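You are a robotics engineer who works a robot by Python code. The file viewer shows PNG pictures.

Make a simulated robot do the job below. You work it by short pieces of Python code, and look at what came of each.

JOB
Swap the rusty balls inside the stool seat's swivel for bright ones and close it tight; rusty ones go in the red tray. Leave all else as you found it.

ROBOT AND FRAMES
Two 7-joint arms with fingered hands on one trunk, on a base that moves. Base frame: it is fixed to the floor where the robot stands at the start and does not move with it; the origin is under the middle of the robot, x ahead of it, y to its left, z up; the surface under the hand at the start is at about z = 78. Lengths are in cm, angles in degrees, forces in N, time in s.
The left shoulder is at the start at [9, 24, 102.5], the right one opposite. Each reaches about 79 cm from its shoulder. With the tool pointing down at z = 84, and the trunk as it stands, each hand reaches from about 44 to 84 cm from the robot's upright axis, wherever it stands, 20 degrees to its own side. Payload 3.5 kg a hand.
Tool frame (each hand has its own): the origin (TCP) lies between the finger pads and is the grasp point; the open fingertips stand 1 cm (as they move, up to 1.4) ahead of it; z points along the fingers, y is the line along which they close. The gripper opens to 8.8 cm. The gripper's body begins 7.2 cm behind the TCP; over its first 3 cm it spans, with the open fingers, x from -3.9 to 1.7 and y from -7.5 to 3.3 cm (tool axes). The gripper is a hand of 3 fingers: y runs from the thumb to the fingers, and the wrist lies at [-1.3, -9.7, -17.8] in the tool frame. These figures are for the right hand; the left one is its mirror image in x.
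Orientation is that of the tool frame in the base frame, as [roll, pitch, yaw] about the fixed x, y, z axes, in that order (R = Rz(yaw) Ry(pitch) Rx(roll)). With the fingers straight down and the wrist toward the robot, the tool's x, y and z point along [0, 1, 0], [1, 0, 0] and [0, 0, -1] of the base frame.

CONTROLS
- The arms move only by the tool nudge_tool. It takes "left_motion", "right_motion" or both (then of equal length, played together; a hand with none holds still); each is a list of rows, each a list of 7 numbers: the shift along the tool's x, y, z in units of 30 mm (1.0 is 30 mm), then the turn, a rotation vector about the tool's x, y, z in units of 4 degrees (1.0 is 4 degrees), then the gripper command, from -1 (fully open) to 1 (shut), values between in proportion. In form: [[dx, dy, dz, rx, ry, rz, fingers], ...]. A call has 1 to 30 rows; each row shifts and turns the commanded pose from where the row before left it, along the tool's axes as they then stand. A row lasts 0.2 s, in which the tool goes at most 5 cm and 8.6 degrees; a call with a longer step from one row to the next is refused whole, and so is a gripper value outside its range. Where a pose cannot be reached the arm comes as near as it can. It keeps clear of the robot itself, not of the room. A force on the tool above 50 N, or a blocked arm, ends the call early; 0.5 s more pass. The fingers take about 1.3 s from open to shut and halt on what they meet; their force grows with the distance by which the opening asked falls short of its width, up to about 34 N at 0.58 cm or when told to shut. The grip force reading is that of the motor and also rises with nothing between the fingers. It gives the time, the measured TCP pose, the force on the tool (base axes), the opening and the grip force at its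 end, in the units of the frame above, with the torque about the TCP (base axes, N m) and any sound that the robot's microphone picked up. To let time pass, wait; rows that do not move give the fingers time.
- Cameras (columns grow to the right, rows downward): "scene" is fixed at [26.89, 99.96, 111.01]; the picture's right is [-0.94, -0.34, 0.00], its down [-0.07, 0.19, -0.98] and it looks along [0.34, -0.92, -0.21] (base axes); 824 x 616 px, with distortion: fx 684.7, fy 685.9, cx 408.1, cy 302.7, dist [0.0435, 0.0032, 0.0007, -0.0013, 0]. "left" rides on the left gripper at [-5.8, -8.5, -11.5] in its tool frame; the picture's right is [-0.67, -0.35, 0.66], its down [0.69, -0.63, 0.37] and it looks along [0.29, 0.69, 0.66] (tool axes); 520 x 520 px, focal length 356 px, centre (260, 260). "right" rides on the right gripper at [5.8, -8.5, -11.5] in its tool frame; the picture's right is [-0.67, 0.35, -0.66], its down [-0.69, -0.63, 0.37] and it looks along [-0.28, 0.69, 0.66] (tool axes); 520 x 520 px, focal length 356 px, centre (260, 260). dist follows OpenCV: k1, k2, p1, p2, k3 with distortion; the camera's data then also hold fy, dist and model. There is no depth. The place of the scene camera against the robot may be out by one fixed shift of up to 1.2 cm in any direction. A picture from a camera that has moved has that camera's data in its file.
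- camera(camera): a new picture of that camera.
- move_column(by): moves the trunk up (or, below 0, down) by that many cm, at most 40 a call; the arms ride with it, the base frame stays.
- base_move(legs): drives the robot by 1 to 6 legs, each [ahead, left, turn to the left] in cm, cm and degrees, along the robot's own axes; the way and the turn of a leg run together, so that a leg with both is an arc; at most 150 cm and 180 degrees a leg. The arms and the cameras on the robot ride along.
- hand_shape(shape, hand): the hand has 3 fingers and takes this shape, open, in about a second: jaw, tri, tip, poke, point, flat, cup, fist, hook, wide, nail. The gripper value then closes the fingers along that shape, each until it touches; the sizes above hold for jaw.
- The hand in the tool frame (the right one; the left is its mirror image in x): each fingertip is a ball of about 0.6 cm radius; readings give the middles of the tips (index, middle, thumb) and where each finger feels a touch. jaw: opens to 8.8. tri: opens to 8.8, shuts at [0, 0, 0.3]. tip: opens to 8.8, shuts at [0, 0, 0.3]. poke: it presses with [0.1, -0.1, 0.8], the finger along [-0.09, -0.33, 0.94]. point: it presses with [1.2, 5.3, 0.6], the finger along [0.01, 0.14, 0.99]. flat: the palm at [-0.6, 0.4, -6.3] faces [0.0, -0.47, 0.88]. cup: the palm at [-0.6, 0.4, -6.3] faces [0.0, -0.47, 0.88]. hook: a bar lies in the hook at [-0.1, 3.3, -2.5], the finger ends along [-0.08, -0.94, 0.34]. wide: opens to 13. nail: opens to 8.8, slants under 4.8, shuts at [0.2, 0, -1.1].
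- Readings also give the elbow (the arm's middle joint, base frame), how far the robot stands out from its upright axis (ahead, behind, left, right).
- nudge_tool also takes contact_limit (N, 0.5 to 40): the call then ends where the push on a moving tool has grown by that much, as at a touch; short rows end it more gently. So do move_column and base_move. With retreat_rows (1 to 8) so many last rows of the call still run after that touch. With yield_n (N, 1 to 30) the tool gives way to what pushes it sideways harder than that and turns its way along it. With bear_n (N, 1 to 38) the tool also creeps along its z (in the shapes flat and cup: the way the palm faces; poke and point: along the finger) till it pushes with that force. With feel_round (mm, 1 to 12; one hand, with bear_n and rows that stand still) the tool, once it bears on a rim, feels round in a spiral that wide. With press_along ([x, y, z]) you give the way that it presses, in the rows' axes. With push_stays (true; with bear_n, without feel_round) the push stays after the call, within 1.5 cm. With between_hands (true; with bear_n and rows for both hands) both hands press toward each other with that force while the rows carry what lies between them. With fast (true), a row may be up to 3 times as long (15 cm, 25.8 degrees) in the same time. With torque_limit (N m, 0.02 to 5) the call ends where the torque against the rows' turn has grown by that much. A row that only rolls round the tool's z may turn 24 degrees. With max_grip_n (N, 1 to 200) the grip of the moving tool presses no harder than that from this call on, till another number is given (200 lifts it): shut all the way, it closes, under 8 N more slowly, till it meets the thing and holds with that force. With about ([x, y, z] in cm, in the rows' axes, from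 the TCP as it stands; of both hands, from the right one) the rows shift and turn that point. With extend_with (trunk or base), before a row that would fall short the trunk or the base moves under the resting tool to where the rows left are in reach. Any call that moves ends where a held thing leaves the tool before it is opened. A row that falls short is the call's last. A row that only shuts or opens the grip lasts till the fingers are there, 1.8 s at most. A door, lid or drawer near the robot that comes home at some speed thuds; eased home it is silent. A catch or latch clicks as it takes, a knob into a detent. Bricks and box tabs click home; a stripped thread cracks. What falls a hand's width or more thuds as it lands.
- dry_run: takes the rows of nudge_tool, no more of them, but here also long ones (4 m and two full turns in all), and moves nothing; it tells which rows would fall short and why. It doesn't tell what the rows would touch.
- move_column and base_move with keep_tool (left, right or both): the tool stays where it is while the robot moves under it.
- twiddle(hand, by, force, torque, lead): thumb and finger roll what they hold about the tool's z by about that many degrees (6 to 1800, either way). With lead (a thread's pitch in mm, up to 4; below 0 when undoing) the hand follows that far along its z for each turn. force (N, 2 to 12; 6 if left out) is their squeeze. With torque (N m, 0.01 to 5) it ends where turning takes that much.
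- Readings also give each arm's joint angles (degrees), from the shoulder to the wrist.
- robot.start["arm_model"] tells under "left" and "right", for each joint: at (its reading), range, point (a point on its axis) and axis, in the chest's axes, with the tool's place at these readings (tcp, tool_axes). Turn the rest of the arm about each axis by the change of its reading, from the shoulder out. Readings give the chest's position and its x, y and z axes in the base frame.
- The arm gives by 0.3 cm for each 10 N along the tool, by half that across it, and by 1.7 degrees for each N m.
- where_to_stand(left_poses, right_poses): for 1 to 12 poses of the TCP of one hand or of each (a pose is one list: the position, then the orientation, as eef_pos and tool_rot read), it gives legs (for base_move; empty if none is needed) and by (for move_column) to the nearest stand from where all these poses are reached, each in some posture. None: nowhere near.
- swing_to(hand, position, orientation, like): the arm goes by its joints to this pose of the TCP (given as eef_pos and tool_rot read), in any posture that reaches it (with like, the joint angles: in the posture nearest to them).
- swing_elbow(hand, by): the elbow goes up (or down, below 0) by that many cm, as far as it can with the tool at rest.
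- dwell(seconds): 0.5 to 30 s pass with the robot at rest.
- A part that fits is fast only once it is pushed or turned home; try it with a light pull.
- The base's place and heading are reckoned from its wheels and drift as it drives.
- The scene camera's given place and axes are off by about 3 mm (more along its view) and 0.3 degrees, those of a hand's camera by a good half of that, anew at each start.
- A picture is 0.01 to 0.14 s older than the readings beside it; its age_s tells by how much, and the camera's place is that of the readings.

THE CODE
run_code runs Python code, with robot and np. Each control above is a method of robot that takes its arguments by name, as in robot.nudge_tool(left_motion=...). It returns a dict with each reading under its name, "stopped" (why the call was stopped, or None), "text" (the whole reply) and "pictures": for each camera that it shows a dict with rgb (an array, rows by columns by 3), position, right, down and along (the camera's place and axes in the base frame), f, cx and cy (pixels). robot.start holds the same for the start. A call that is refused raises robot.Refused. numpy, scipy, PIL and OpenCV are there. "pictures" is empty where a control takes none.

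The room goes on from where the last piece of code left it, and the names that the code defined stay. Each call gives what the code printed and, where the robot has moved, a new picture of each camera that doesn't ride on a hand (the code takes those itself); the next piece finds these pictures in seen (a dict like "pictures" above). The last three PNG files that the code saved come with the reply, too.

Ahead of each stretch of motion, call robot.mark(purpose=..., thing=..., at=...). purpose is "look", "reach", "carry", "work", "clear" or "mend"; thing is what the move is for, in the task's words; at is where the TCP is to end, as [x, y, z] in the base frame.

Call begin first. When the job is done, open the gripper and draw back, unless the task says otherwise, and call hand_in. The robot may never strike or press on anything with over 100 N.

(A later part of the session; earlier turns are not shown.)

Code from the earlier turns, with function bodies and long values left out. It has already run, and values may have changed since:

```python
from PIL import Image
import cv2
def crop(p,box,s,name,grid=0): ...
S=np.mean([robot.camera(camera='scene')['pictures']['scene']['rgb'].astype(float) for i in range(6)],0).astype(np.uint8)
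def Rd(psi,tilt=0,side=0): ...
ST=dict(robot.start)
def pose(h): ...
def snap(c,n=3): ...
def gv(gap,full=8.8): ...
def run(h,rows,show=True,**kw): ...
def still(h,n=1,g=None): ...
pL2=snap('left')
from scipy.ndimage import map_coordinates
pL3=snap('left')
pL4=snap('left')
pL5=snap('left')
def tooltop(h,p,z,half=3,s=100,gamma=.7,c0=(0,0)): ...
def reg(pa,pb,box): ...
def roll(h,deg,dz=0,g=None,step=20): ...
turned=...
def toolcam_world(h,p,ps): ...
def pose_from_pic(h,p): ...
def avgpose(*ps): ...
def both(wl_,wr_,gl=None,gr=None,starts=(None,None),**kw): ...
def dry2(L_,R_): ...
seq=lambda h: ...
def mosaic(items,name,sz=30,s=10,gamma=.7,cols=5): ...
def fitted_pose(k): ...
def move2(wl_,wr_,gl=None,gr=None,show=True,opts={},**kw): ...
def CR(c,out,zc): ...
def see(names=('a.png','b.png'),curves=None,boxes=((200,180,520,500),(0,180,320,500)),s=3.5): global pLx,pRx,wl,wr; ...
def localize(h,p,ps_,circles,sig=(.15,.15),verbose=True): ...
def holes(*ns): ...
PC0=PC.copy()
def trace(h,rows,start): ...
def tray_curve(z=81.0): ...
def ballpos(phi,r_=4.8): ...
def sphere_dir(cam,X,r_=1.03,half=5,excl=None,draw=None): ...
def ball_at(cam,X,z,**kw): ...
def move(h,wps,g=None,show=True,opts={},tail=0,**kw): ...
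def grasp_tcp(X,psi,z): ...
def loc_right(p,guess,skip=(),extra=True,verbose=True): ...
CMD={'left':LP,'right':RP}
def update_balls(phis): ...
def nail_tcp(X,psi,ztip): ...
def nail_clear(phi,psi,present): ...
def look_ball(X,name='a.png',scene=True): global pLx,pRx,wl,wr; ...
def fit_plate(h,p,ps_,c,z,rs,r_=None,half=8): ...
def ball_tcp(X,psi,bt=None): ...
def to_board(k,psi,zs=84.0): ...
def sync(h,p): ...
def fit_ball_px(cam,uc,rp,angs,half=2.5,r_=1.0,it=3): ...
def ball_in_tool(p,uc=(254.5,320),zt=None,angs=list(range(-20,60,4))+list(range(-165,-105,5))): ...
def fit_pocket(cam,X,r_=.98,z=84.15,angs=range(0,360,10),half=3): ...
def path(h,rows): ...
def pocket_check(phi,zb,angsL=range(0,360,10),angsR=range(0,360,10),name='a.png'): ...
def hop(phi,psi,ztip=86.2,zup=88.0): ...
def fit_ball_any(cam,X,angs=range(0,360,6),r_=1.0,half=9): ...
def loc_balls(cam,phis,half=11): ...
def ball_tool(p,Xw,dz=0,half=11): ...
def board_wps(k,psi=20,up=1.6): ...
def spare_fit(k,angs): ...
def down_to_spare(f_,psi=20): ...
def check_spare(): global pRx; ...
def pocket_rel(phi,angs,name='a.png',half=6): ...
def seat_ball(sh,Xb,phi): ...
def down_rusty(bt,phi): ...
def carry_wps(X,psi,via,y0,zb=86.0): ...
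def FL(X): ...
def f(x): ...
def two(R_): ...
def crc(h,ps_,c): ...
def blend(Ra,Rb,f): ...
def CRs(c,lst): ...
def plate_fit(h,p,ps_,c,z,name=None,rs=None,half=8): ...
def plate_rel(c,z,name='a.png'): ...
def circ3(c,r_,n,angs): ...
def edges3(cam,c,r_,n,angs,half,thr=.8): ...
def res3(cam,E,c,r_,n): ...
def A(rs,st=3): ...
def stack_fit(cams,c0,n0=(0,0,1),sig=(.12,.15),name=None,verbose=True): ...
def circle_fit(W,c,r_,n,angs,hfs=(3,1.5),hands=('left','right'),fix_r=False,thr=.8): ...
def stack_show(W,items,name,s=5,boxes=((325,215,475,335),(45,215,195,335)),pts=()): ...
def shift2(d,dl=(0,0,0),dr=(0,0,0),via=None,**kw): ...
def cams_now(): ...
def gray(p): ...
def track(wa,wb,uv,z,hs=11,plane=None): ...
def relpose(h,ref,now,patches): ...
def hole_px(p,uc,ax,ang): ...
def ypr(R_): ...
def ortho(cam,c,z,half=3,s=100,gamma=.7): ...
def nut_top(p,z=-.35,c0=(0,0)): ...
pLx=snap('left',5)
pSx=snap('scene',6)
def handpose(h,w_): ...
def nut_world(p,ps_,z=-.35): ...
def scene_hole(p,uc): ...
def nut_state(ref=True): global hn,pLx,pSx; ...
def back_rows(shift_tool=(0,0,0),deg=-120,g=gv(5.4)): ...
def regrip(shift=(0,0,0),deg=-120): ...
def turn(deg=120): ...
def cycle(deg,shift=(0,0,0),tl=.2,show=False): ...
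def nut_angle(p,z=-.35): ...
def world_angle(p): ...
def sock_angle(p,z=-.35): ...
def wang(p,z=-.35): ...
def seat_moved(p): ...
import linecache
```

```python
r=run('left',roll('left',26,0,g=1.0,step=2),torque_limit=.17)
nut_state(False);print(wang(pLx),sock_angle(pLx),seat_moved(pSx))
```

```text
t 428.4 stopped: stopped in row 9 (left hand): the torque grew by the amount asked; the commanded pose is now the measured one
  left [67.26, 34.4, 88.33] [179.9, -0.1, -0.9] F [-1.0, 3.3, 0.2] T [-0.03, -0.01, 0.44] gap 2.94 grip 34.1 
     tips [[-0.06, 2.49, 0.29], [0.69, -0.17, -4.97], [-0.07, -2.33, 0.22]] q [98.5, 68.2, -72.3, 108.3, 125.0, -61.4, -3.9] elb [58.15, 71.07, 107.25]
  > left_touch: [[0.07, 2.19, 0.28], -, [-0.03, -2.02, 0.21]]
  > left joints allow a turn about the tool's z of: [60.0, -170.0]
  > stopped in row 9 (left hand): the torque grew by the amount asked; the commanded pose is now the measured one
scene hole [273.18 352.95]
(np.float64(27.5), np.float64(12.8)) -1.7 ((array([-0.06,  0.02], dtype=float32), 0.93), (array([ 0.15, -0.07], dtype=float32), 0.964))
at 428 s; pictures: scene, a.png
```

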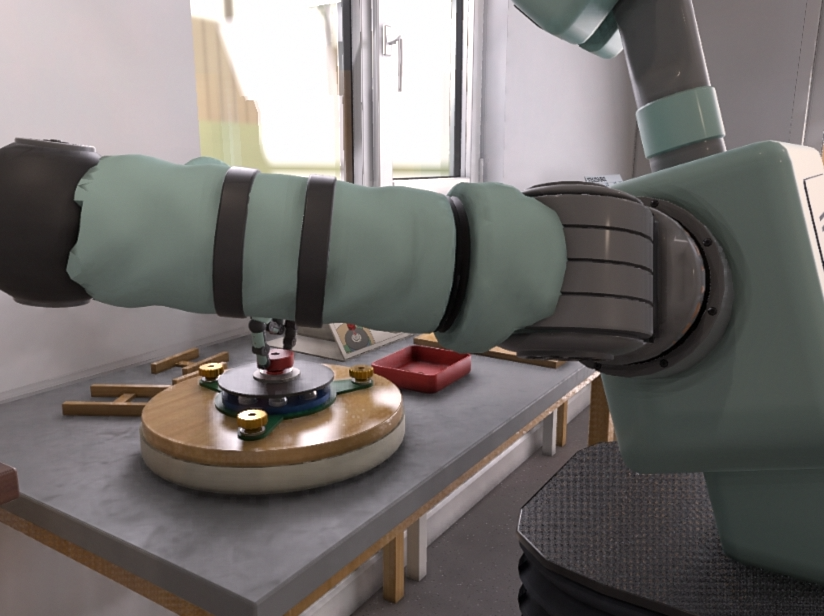

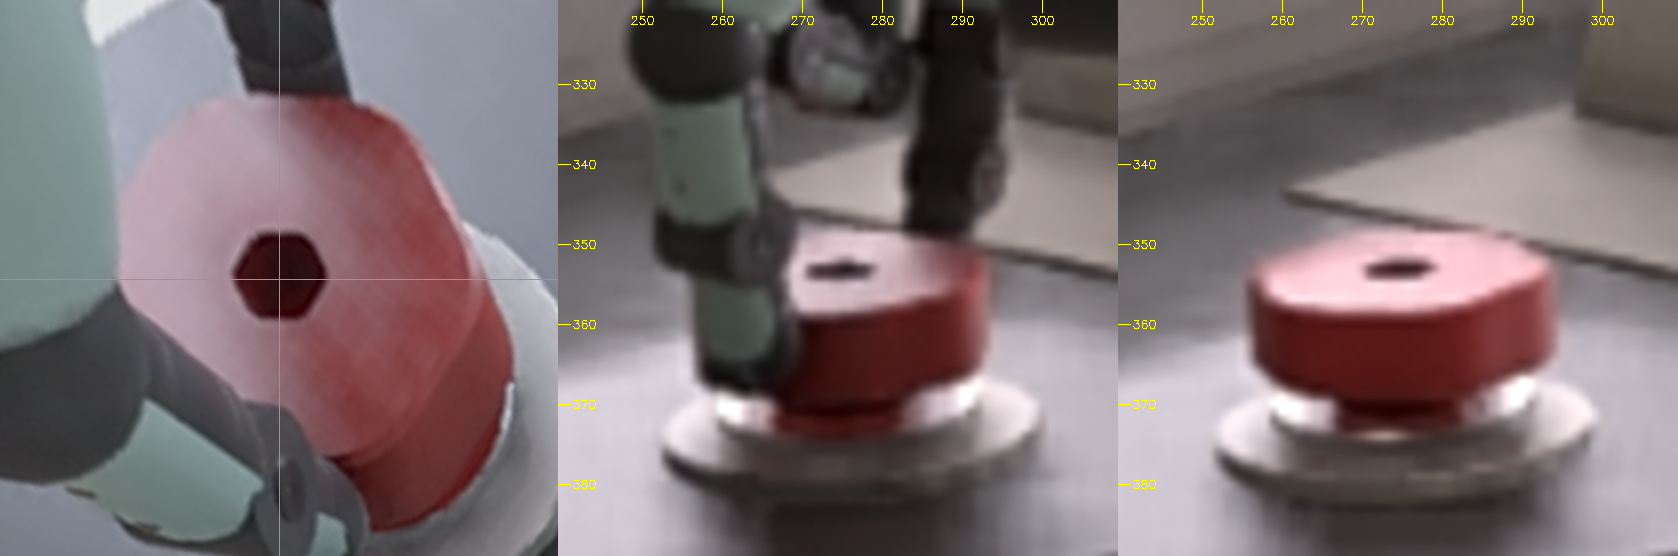

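```python
r=run('left',[[0,0,-.07/3,0,0,0,1.],[0,0,-.07/3,0,0,0,1.],[0,0,-.06/3,0,0,0,1.]]+still('left',3,1.0),contact_limit=5)
print(ST['left_mean force'])
pSx=snap('scene',6);print(seat_moved(pSx))
Image.fromarray(np.hstack([crop(pSx,(240,320,310,390),8,None,10),crop(S,(240,320,310,390),8,None,10)])).save('a.png')
```

```text
t 429.7 stopped: None
  left [67.47, 34.57, 88.28] [179.9, -0.1, -0.9] F [-0.4, 0.2, -3.4] T [-0.04, 0.01, 0.47] gap 2.94 grip 34.0 
     tips [[-0.06, 2.49, 0.29], [0.69, -0.17, -4.97], [-0.07, -2.33, 0.22]] q [98.5, 68.3, -72.3, 108.4, 125.1, -61.4, -3.9] elb [58.31, 71.11, 106.79]
  > left_touch: [[-0.01, 2.32, 0.37], -, [-0.01, -2.05, 0.14]]
  > left joints allow a turn about the tool's z of: [60.0, -170.0]
[-0.37, 0.16, -2.63]
((array([-0.03,  0.02], dtype=float32), 0.932), (array([ 0.15, -0.07], dtype=float32), 0.964))
at 430 s; pictures: scene, a.png
```

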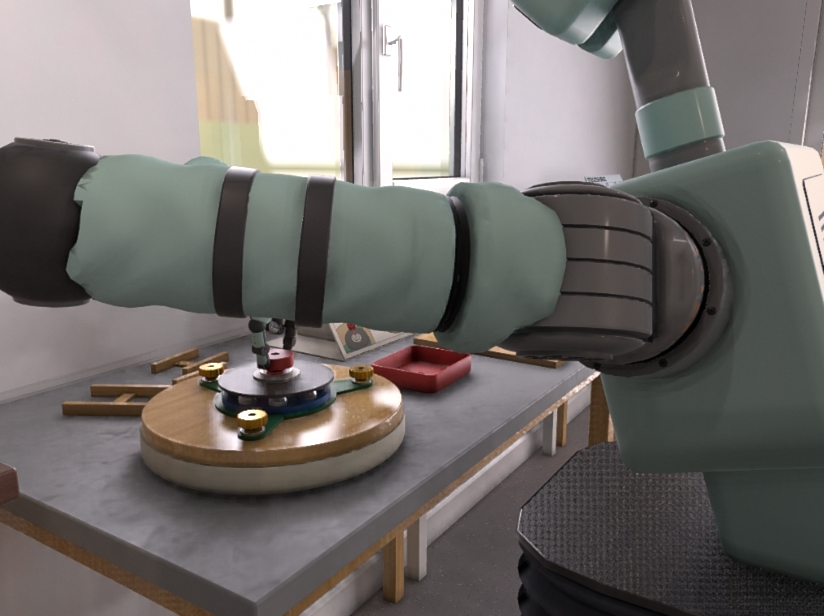

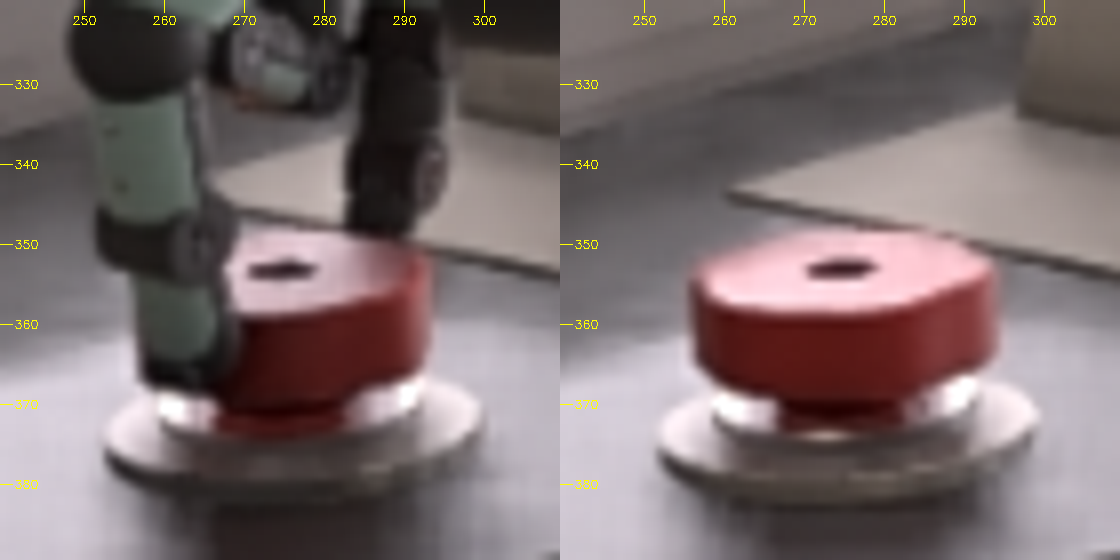

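```python
fin=np.array([60.5,44.0,101.0])
robot.mark(purpose='clear',thing='red nut',at=[float(x) for x in fin])
r=run('left',still('left',1,gv(6.0)))
pLx=snap('left',4);print('nut angle after release',wang(pLx),sock_angle(pLx))
CMD['left']=avgpose(pose('left'),pose_from_pic('left',pLx));p0,R0=CMD['left'];pr0,Rr0=CMD['right']
wl_=[(p0+[0,0,5],R0),(fin,Rd(-55))]
wr_=[(pr0+[-1,-1.5,3],Rr0),(np.array([57.0,7.0,99.0]),Rd(20,side=20))]
L_,R_=both(wl_,wr_,-1.0,-1.0,starts=(CMD['left'],CMD['right']),v=2.6,rnd=1.5,gspan=(0,.5));d_=dry2(L_,R_)
if 'every row is in reach' in d_['text']:
    r=move2(wl_,wr_,gl=-1.0,gr=-1.0,v=2.6,rnd=1.5,gspan=(0,.5))
pLx=snap('left',4);pRx=snap('right',4);pSx=snap('scene',6)
Image.fromarray(np.hstack([pLx['rgb'],pRx['rgb']])).save('a.png')
Image.fromarray(np.vstack([crop(pSx,(40,290,620,510),2.4,None),crop(S,(40,290,620,510),2.4,None)])).save('b.png')
```

```text
t 431.2 stopped: None
  left [67.41, 34.31, 88.38] [179.9, -0.1, -1.8] F [0.0, -0.1, -0.3] T [-0.03, -0.03, -0.01] gap 6.03 grip 0.1 
     tips [[-0.09, 3.59, 0.35], [0.75, -0.32, -4.01], [-0.01, -3.72, 0.24]] q [98.5, 68.0, -72.1, 108.0, 125.8, -61.9, -4.7] elb [57.96, 70.89, 107.01]
  > left joints allow a turn about the tool's z of: [60.0, -170.0]
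nut angle after release (np.float64(28.3), np.float64(27.3)) -0.0
DRY 10 every row is in reach
left fingertips at the last pose, as now bent (base frame): [[62.4, 41.0, 100.7], [60.8, 44.6, 105.0], [58.2, 47.0, 100.8]]
right fingertips at the last pose, as now bent (base frame): [[59.4, 8.1, 98.6], [57.3, 5.2, 102.3], [54.4, 6.3, 98.6]]
t 433.7 stopped: None
  left [60.34, 43.96, 101.05] [-180.0, 0.0, 35.3] F [0.2, 0.0, -0.2] T [0.0, -0.02, -0.01] gap 8.3 grip 0.1 
     tips [[-0.02, 4.94, 0.23], [0.75, -0.32, -4.01], [-0.01, -5.0, 0.07]] q [118.5, 96.0, -70.2, 133.5, 125.6, -73.1, 47.9] elb [47.72, 80.05, 114.95]
  right [56.95, 7.12, 98.81] [179.8, -20.0, 109.9] F [0.9, 0.4, -0.1] T [0.04, 0.01, -0.02] gap 7.83 grip 0.0 
     tips [[-0.03, 4.92, 0.16], [-0.73, -0.23, -3.85], [-0.01, -5.05, 0.02]] q [74.8, 90.9, -33.3, 119.3, 131.2, -73.9, 46.0] elb [26.62, -17.79, 107.53]
  > left joints allow a turn about the tool's z of: [60.0, -100.0]
  > right joints allow a turn about the tool's z of: [120.0, -60.0]
at 437 s; pictures: scene, a.png, b.png
```

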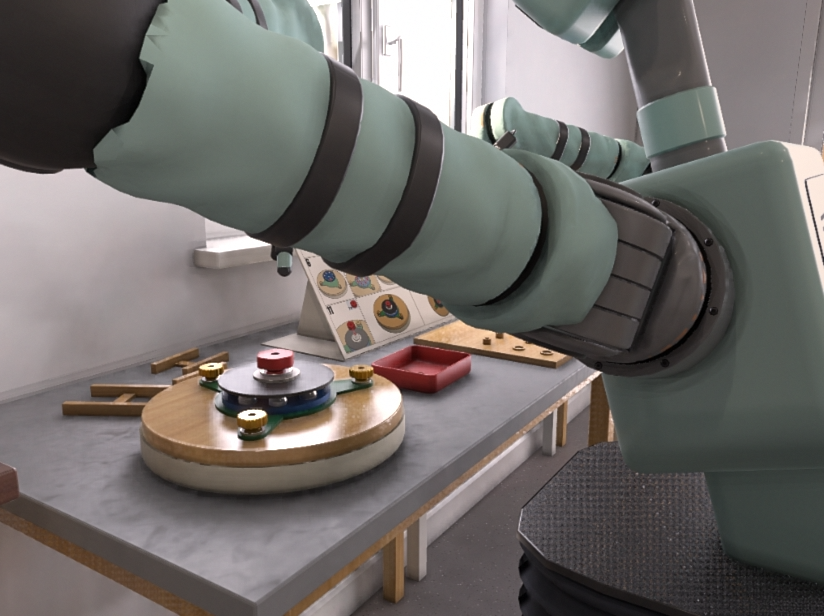

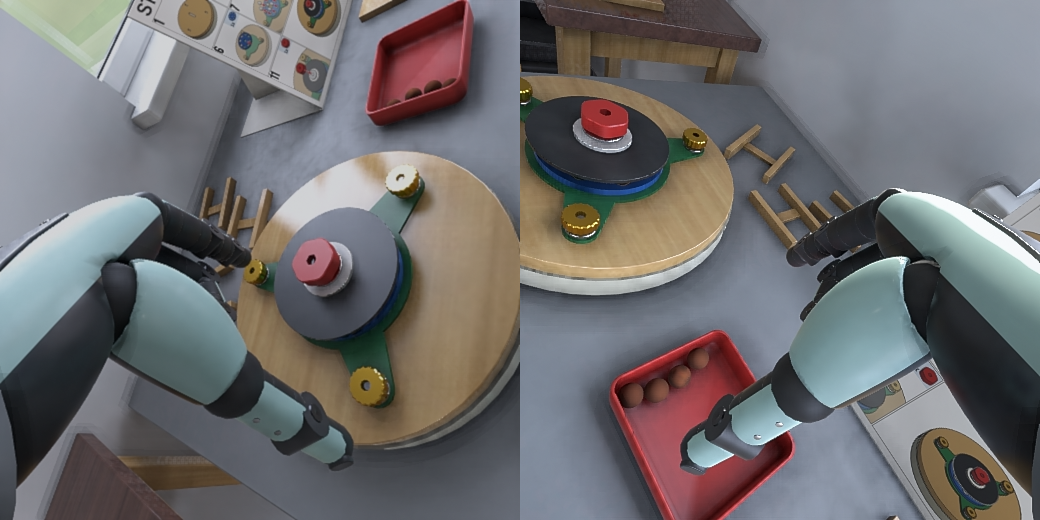

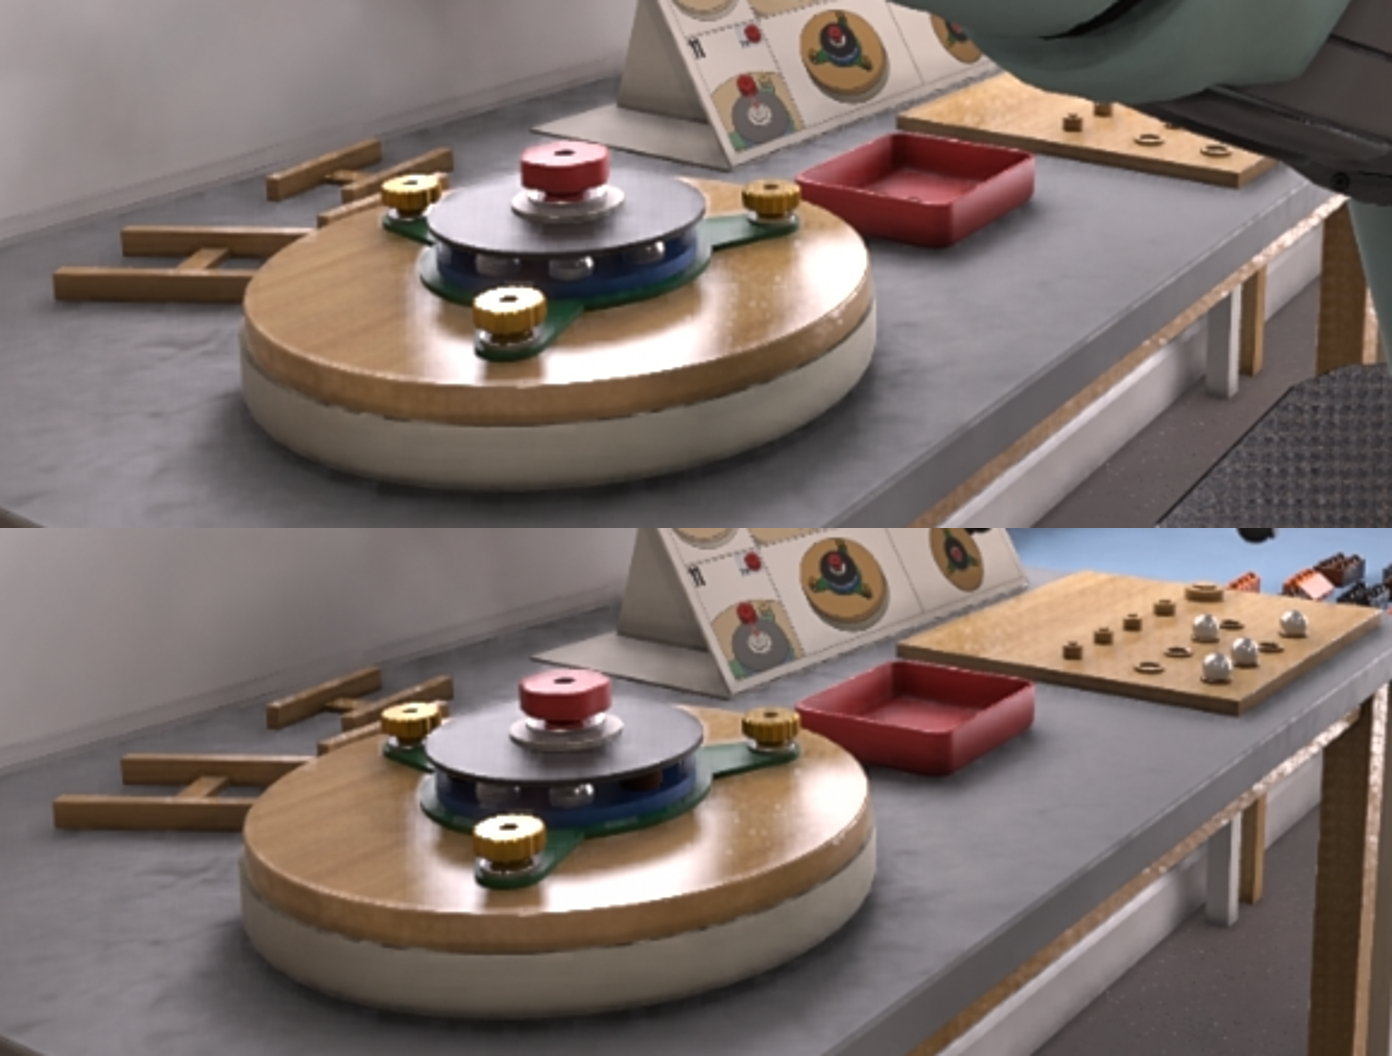

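```python
print('nut hole now',scene_hole(pSx,(274.7,353.2)),'as found',scene_hole(S,(274.5,353.1)))
S0={'rgb':np.array(S).astype(np.uint8)}
for nm,b in(('seat',(232,405,275,445)),('tray',(405,368,475,395)),('board',(410,335,470,350)),('card',(330,300,375,360)),('H piece',(60,380,135,420)),('plate',(215,375,335,400))): print(nm,reg(S0,pSx,b))
Image.fromarray(np.hstack([crop(pSx,(205,335,345,435),5.5,None),crop(S,(205,335,345,435),5.5,None)])).save('a.png')
```

```text
nut hole now [274.67 353.17] as found [274.59 353.1 ]
seat (array([-0.03,  0.01], dtype=float32), 0.997)
tray (array([0.24, 0.02], dtype=float32), 0.991)
board (array([-0.01,  0.01], dtype=float32), 0.999)
card (array([0.  , 0.01], dtype=float32), 0.991)
H piece (array([ 0.01, -0.06], dtype=float32), 0.997)
plate (array([0.45, 0.1 ], dtype=float32), 0.975)
at 437 s; pictures: a.png
```

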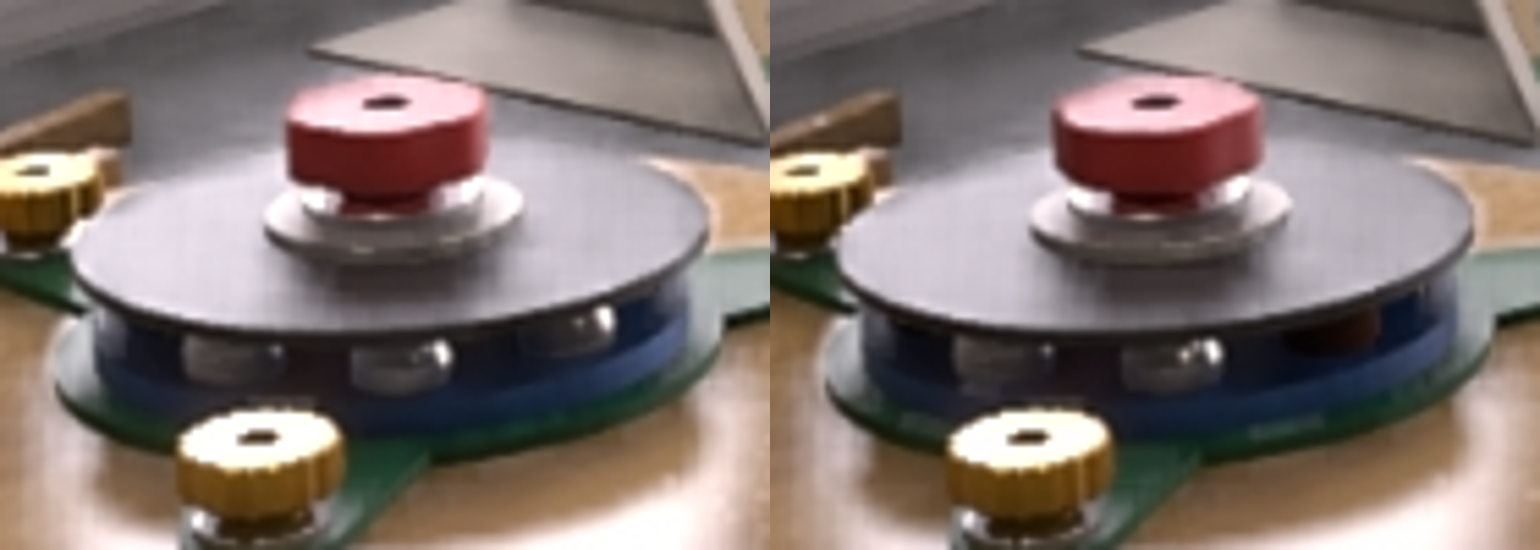

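Request:
hand_in()

```text
Handed in.
```

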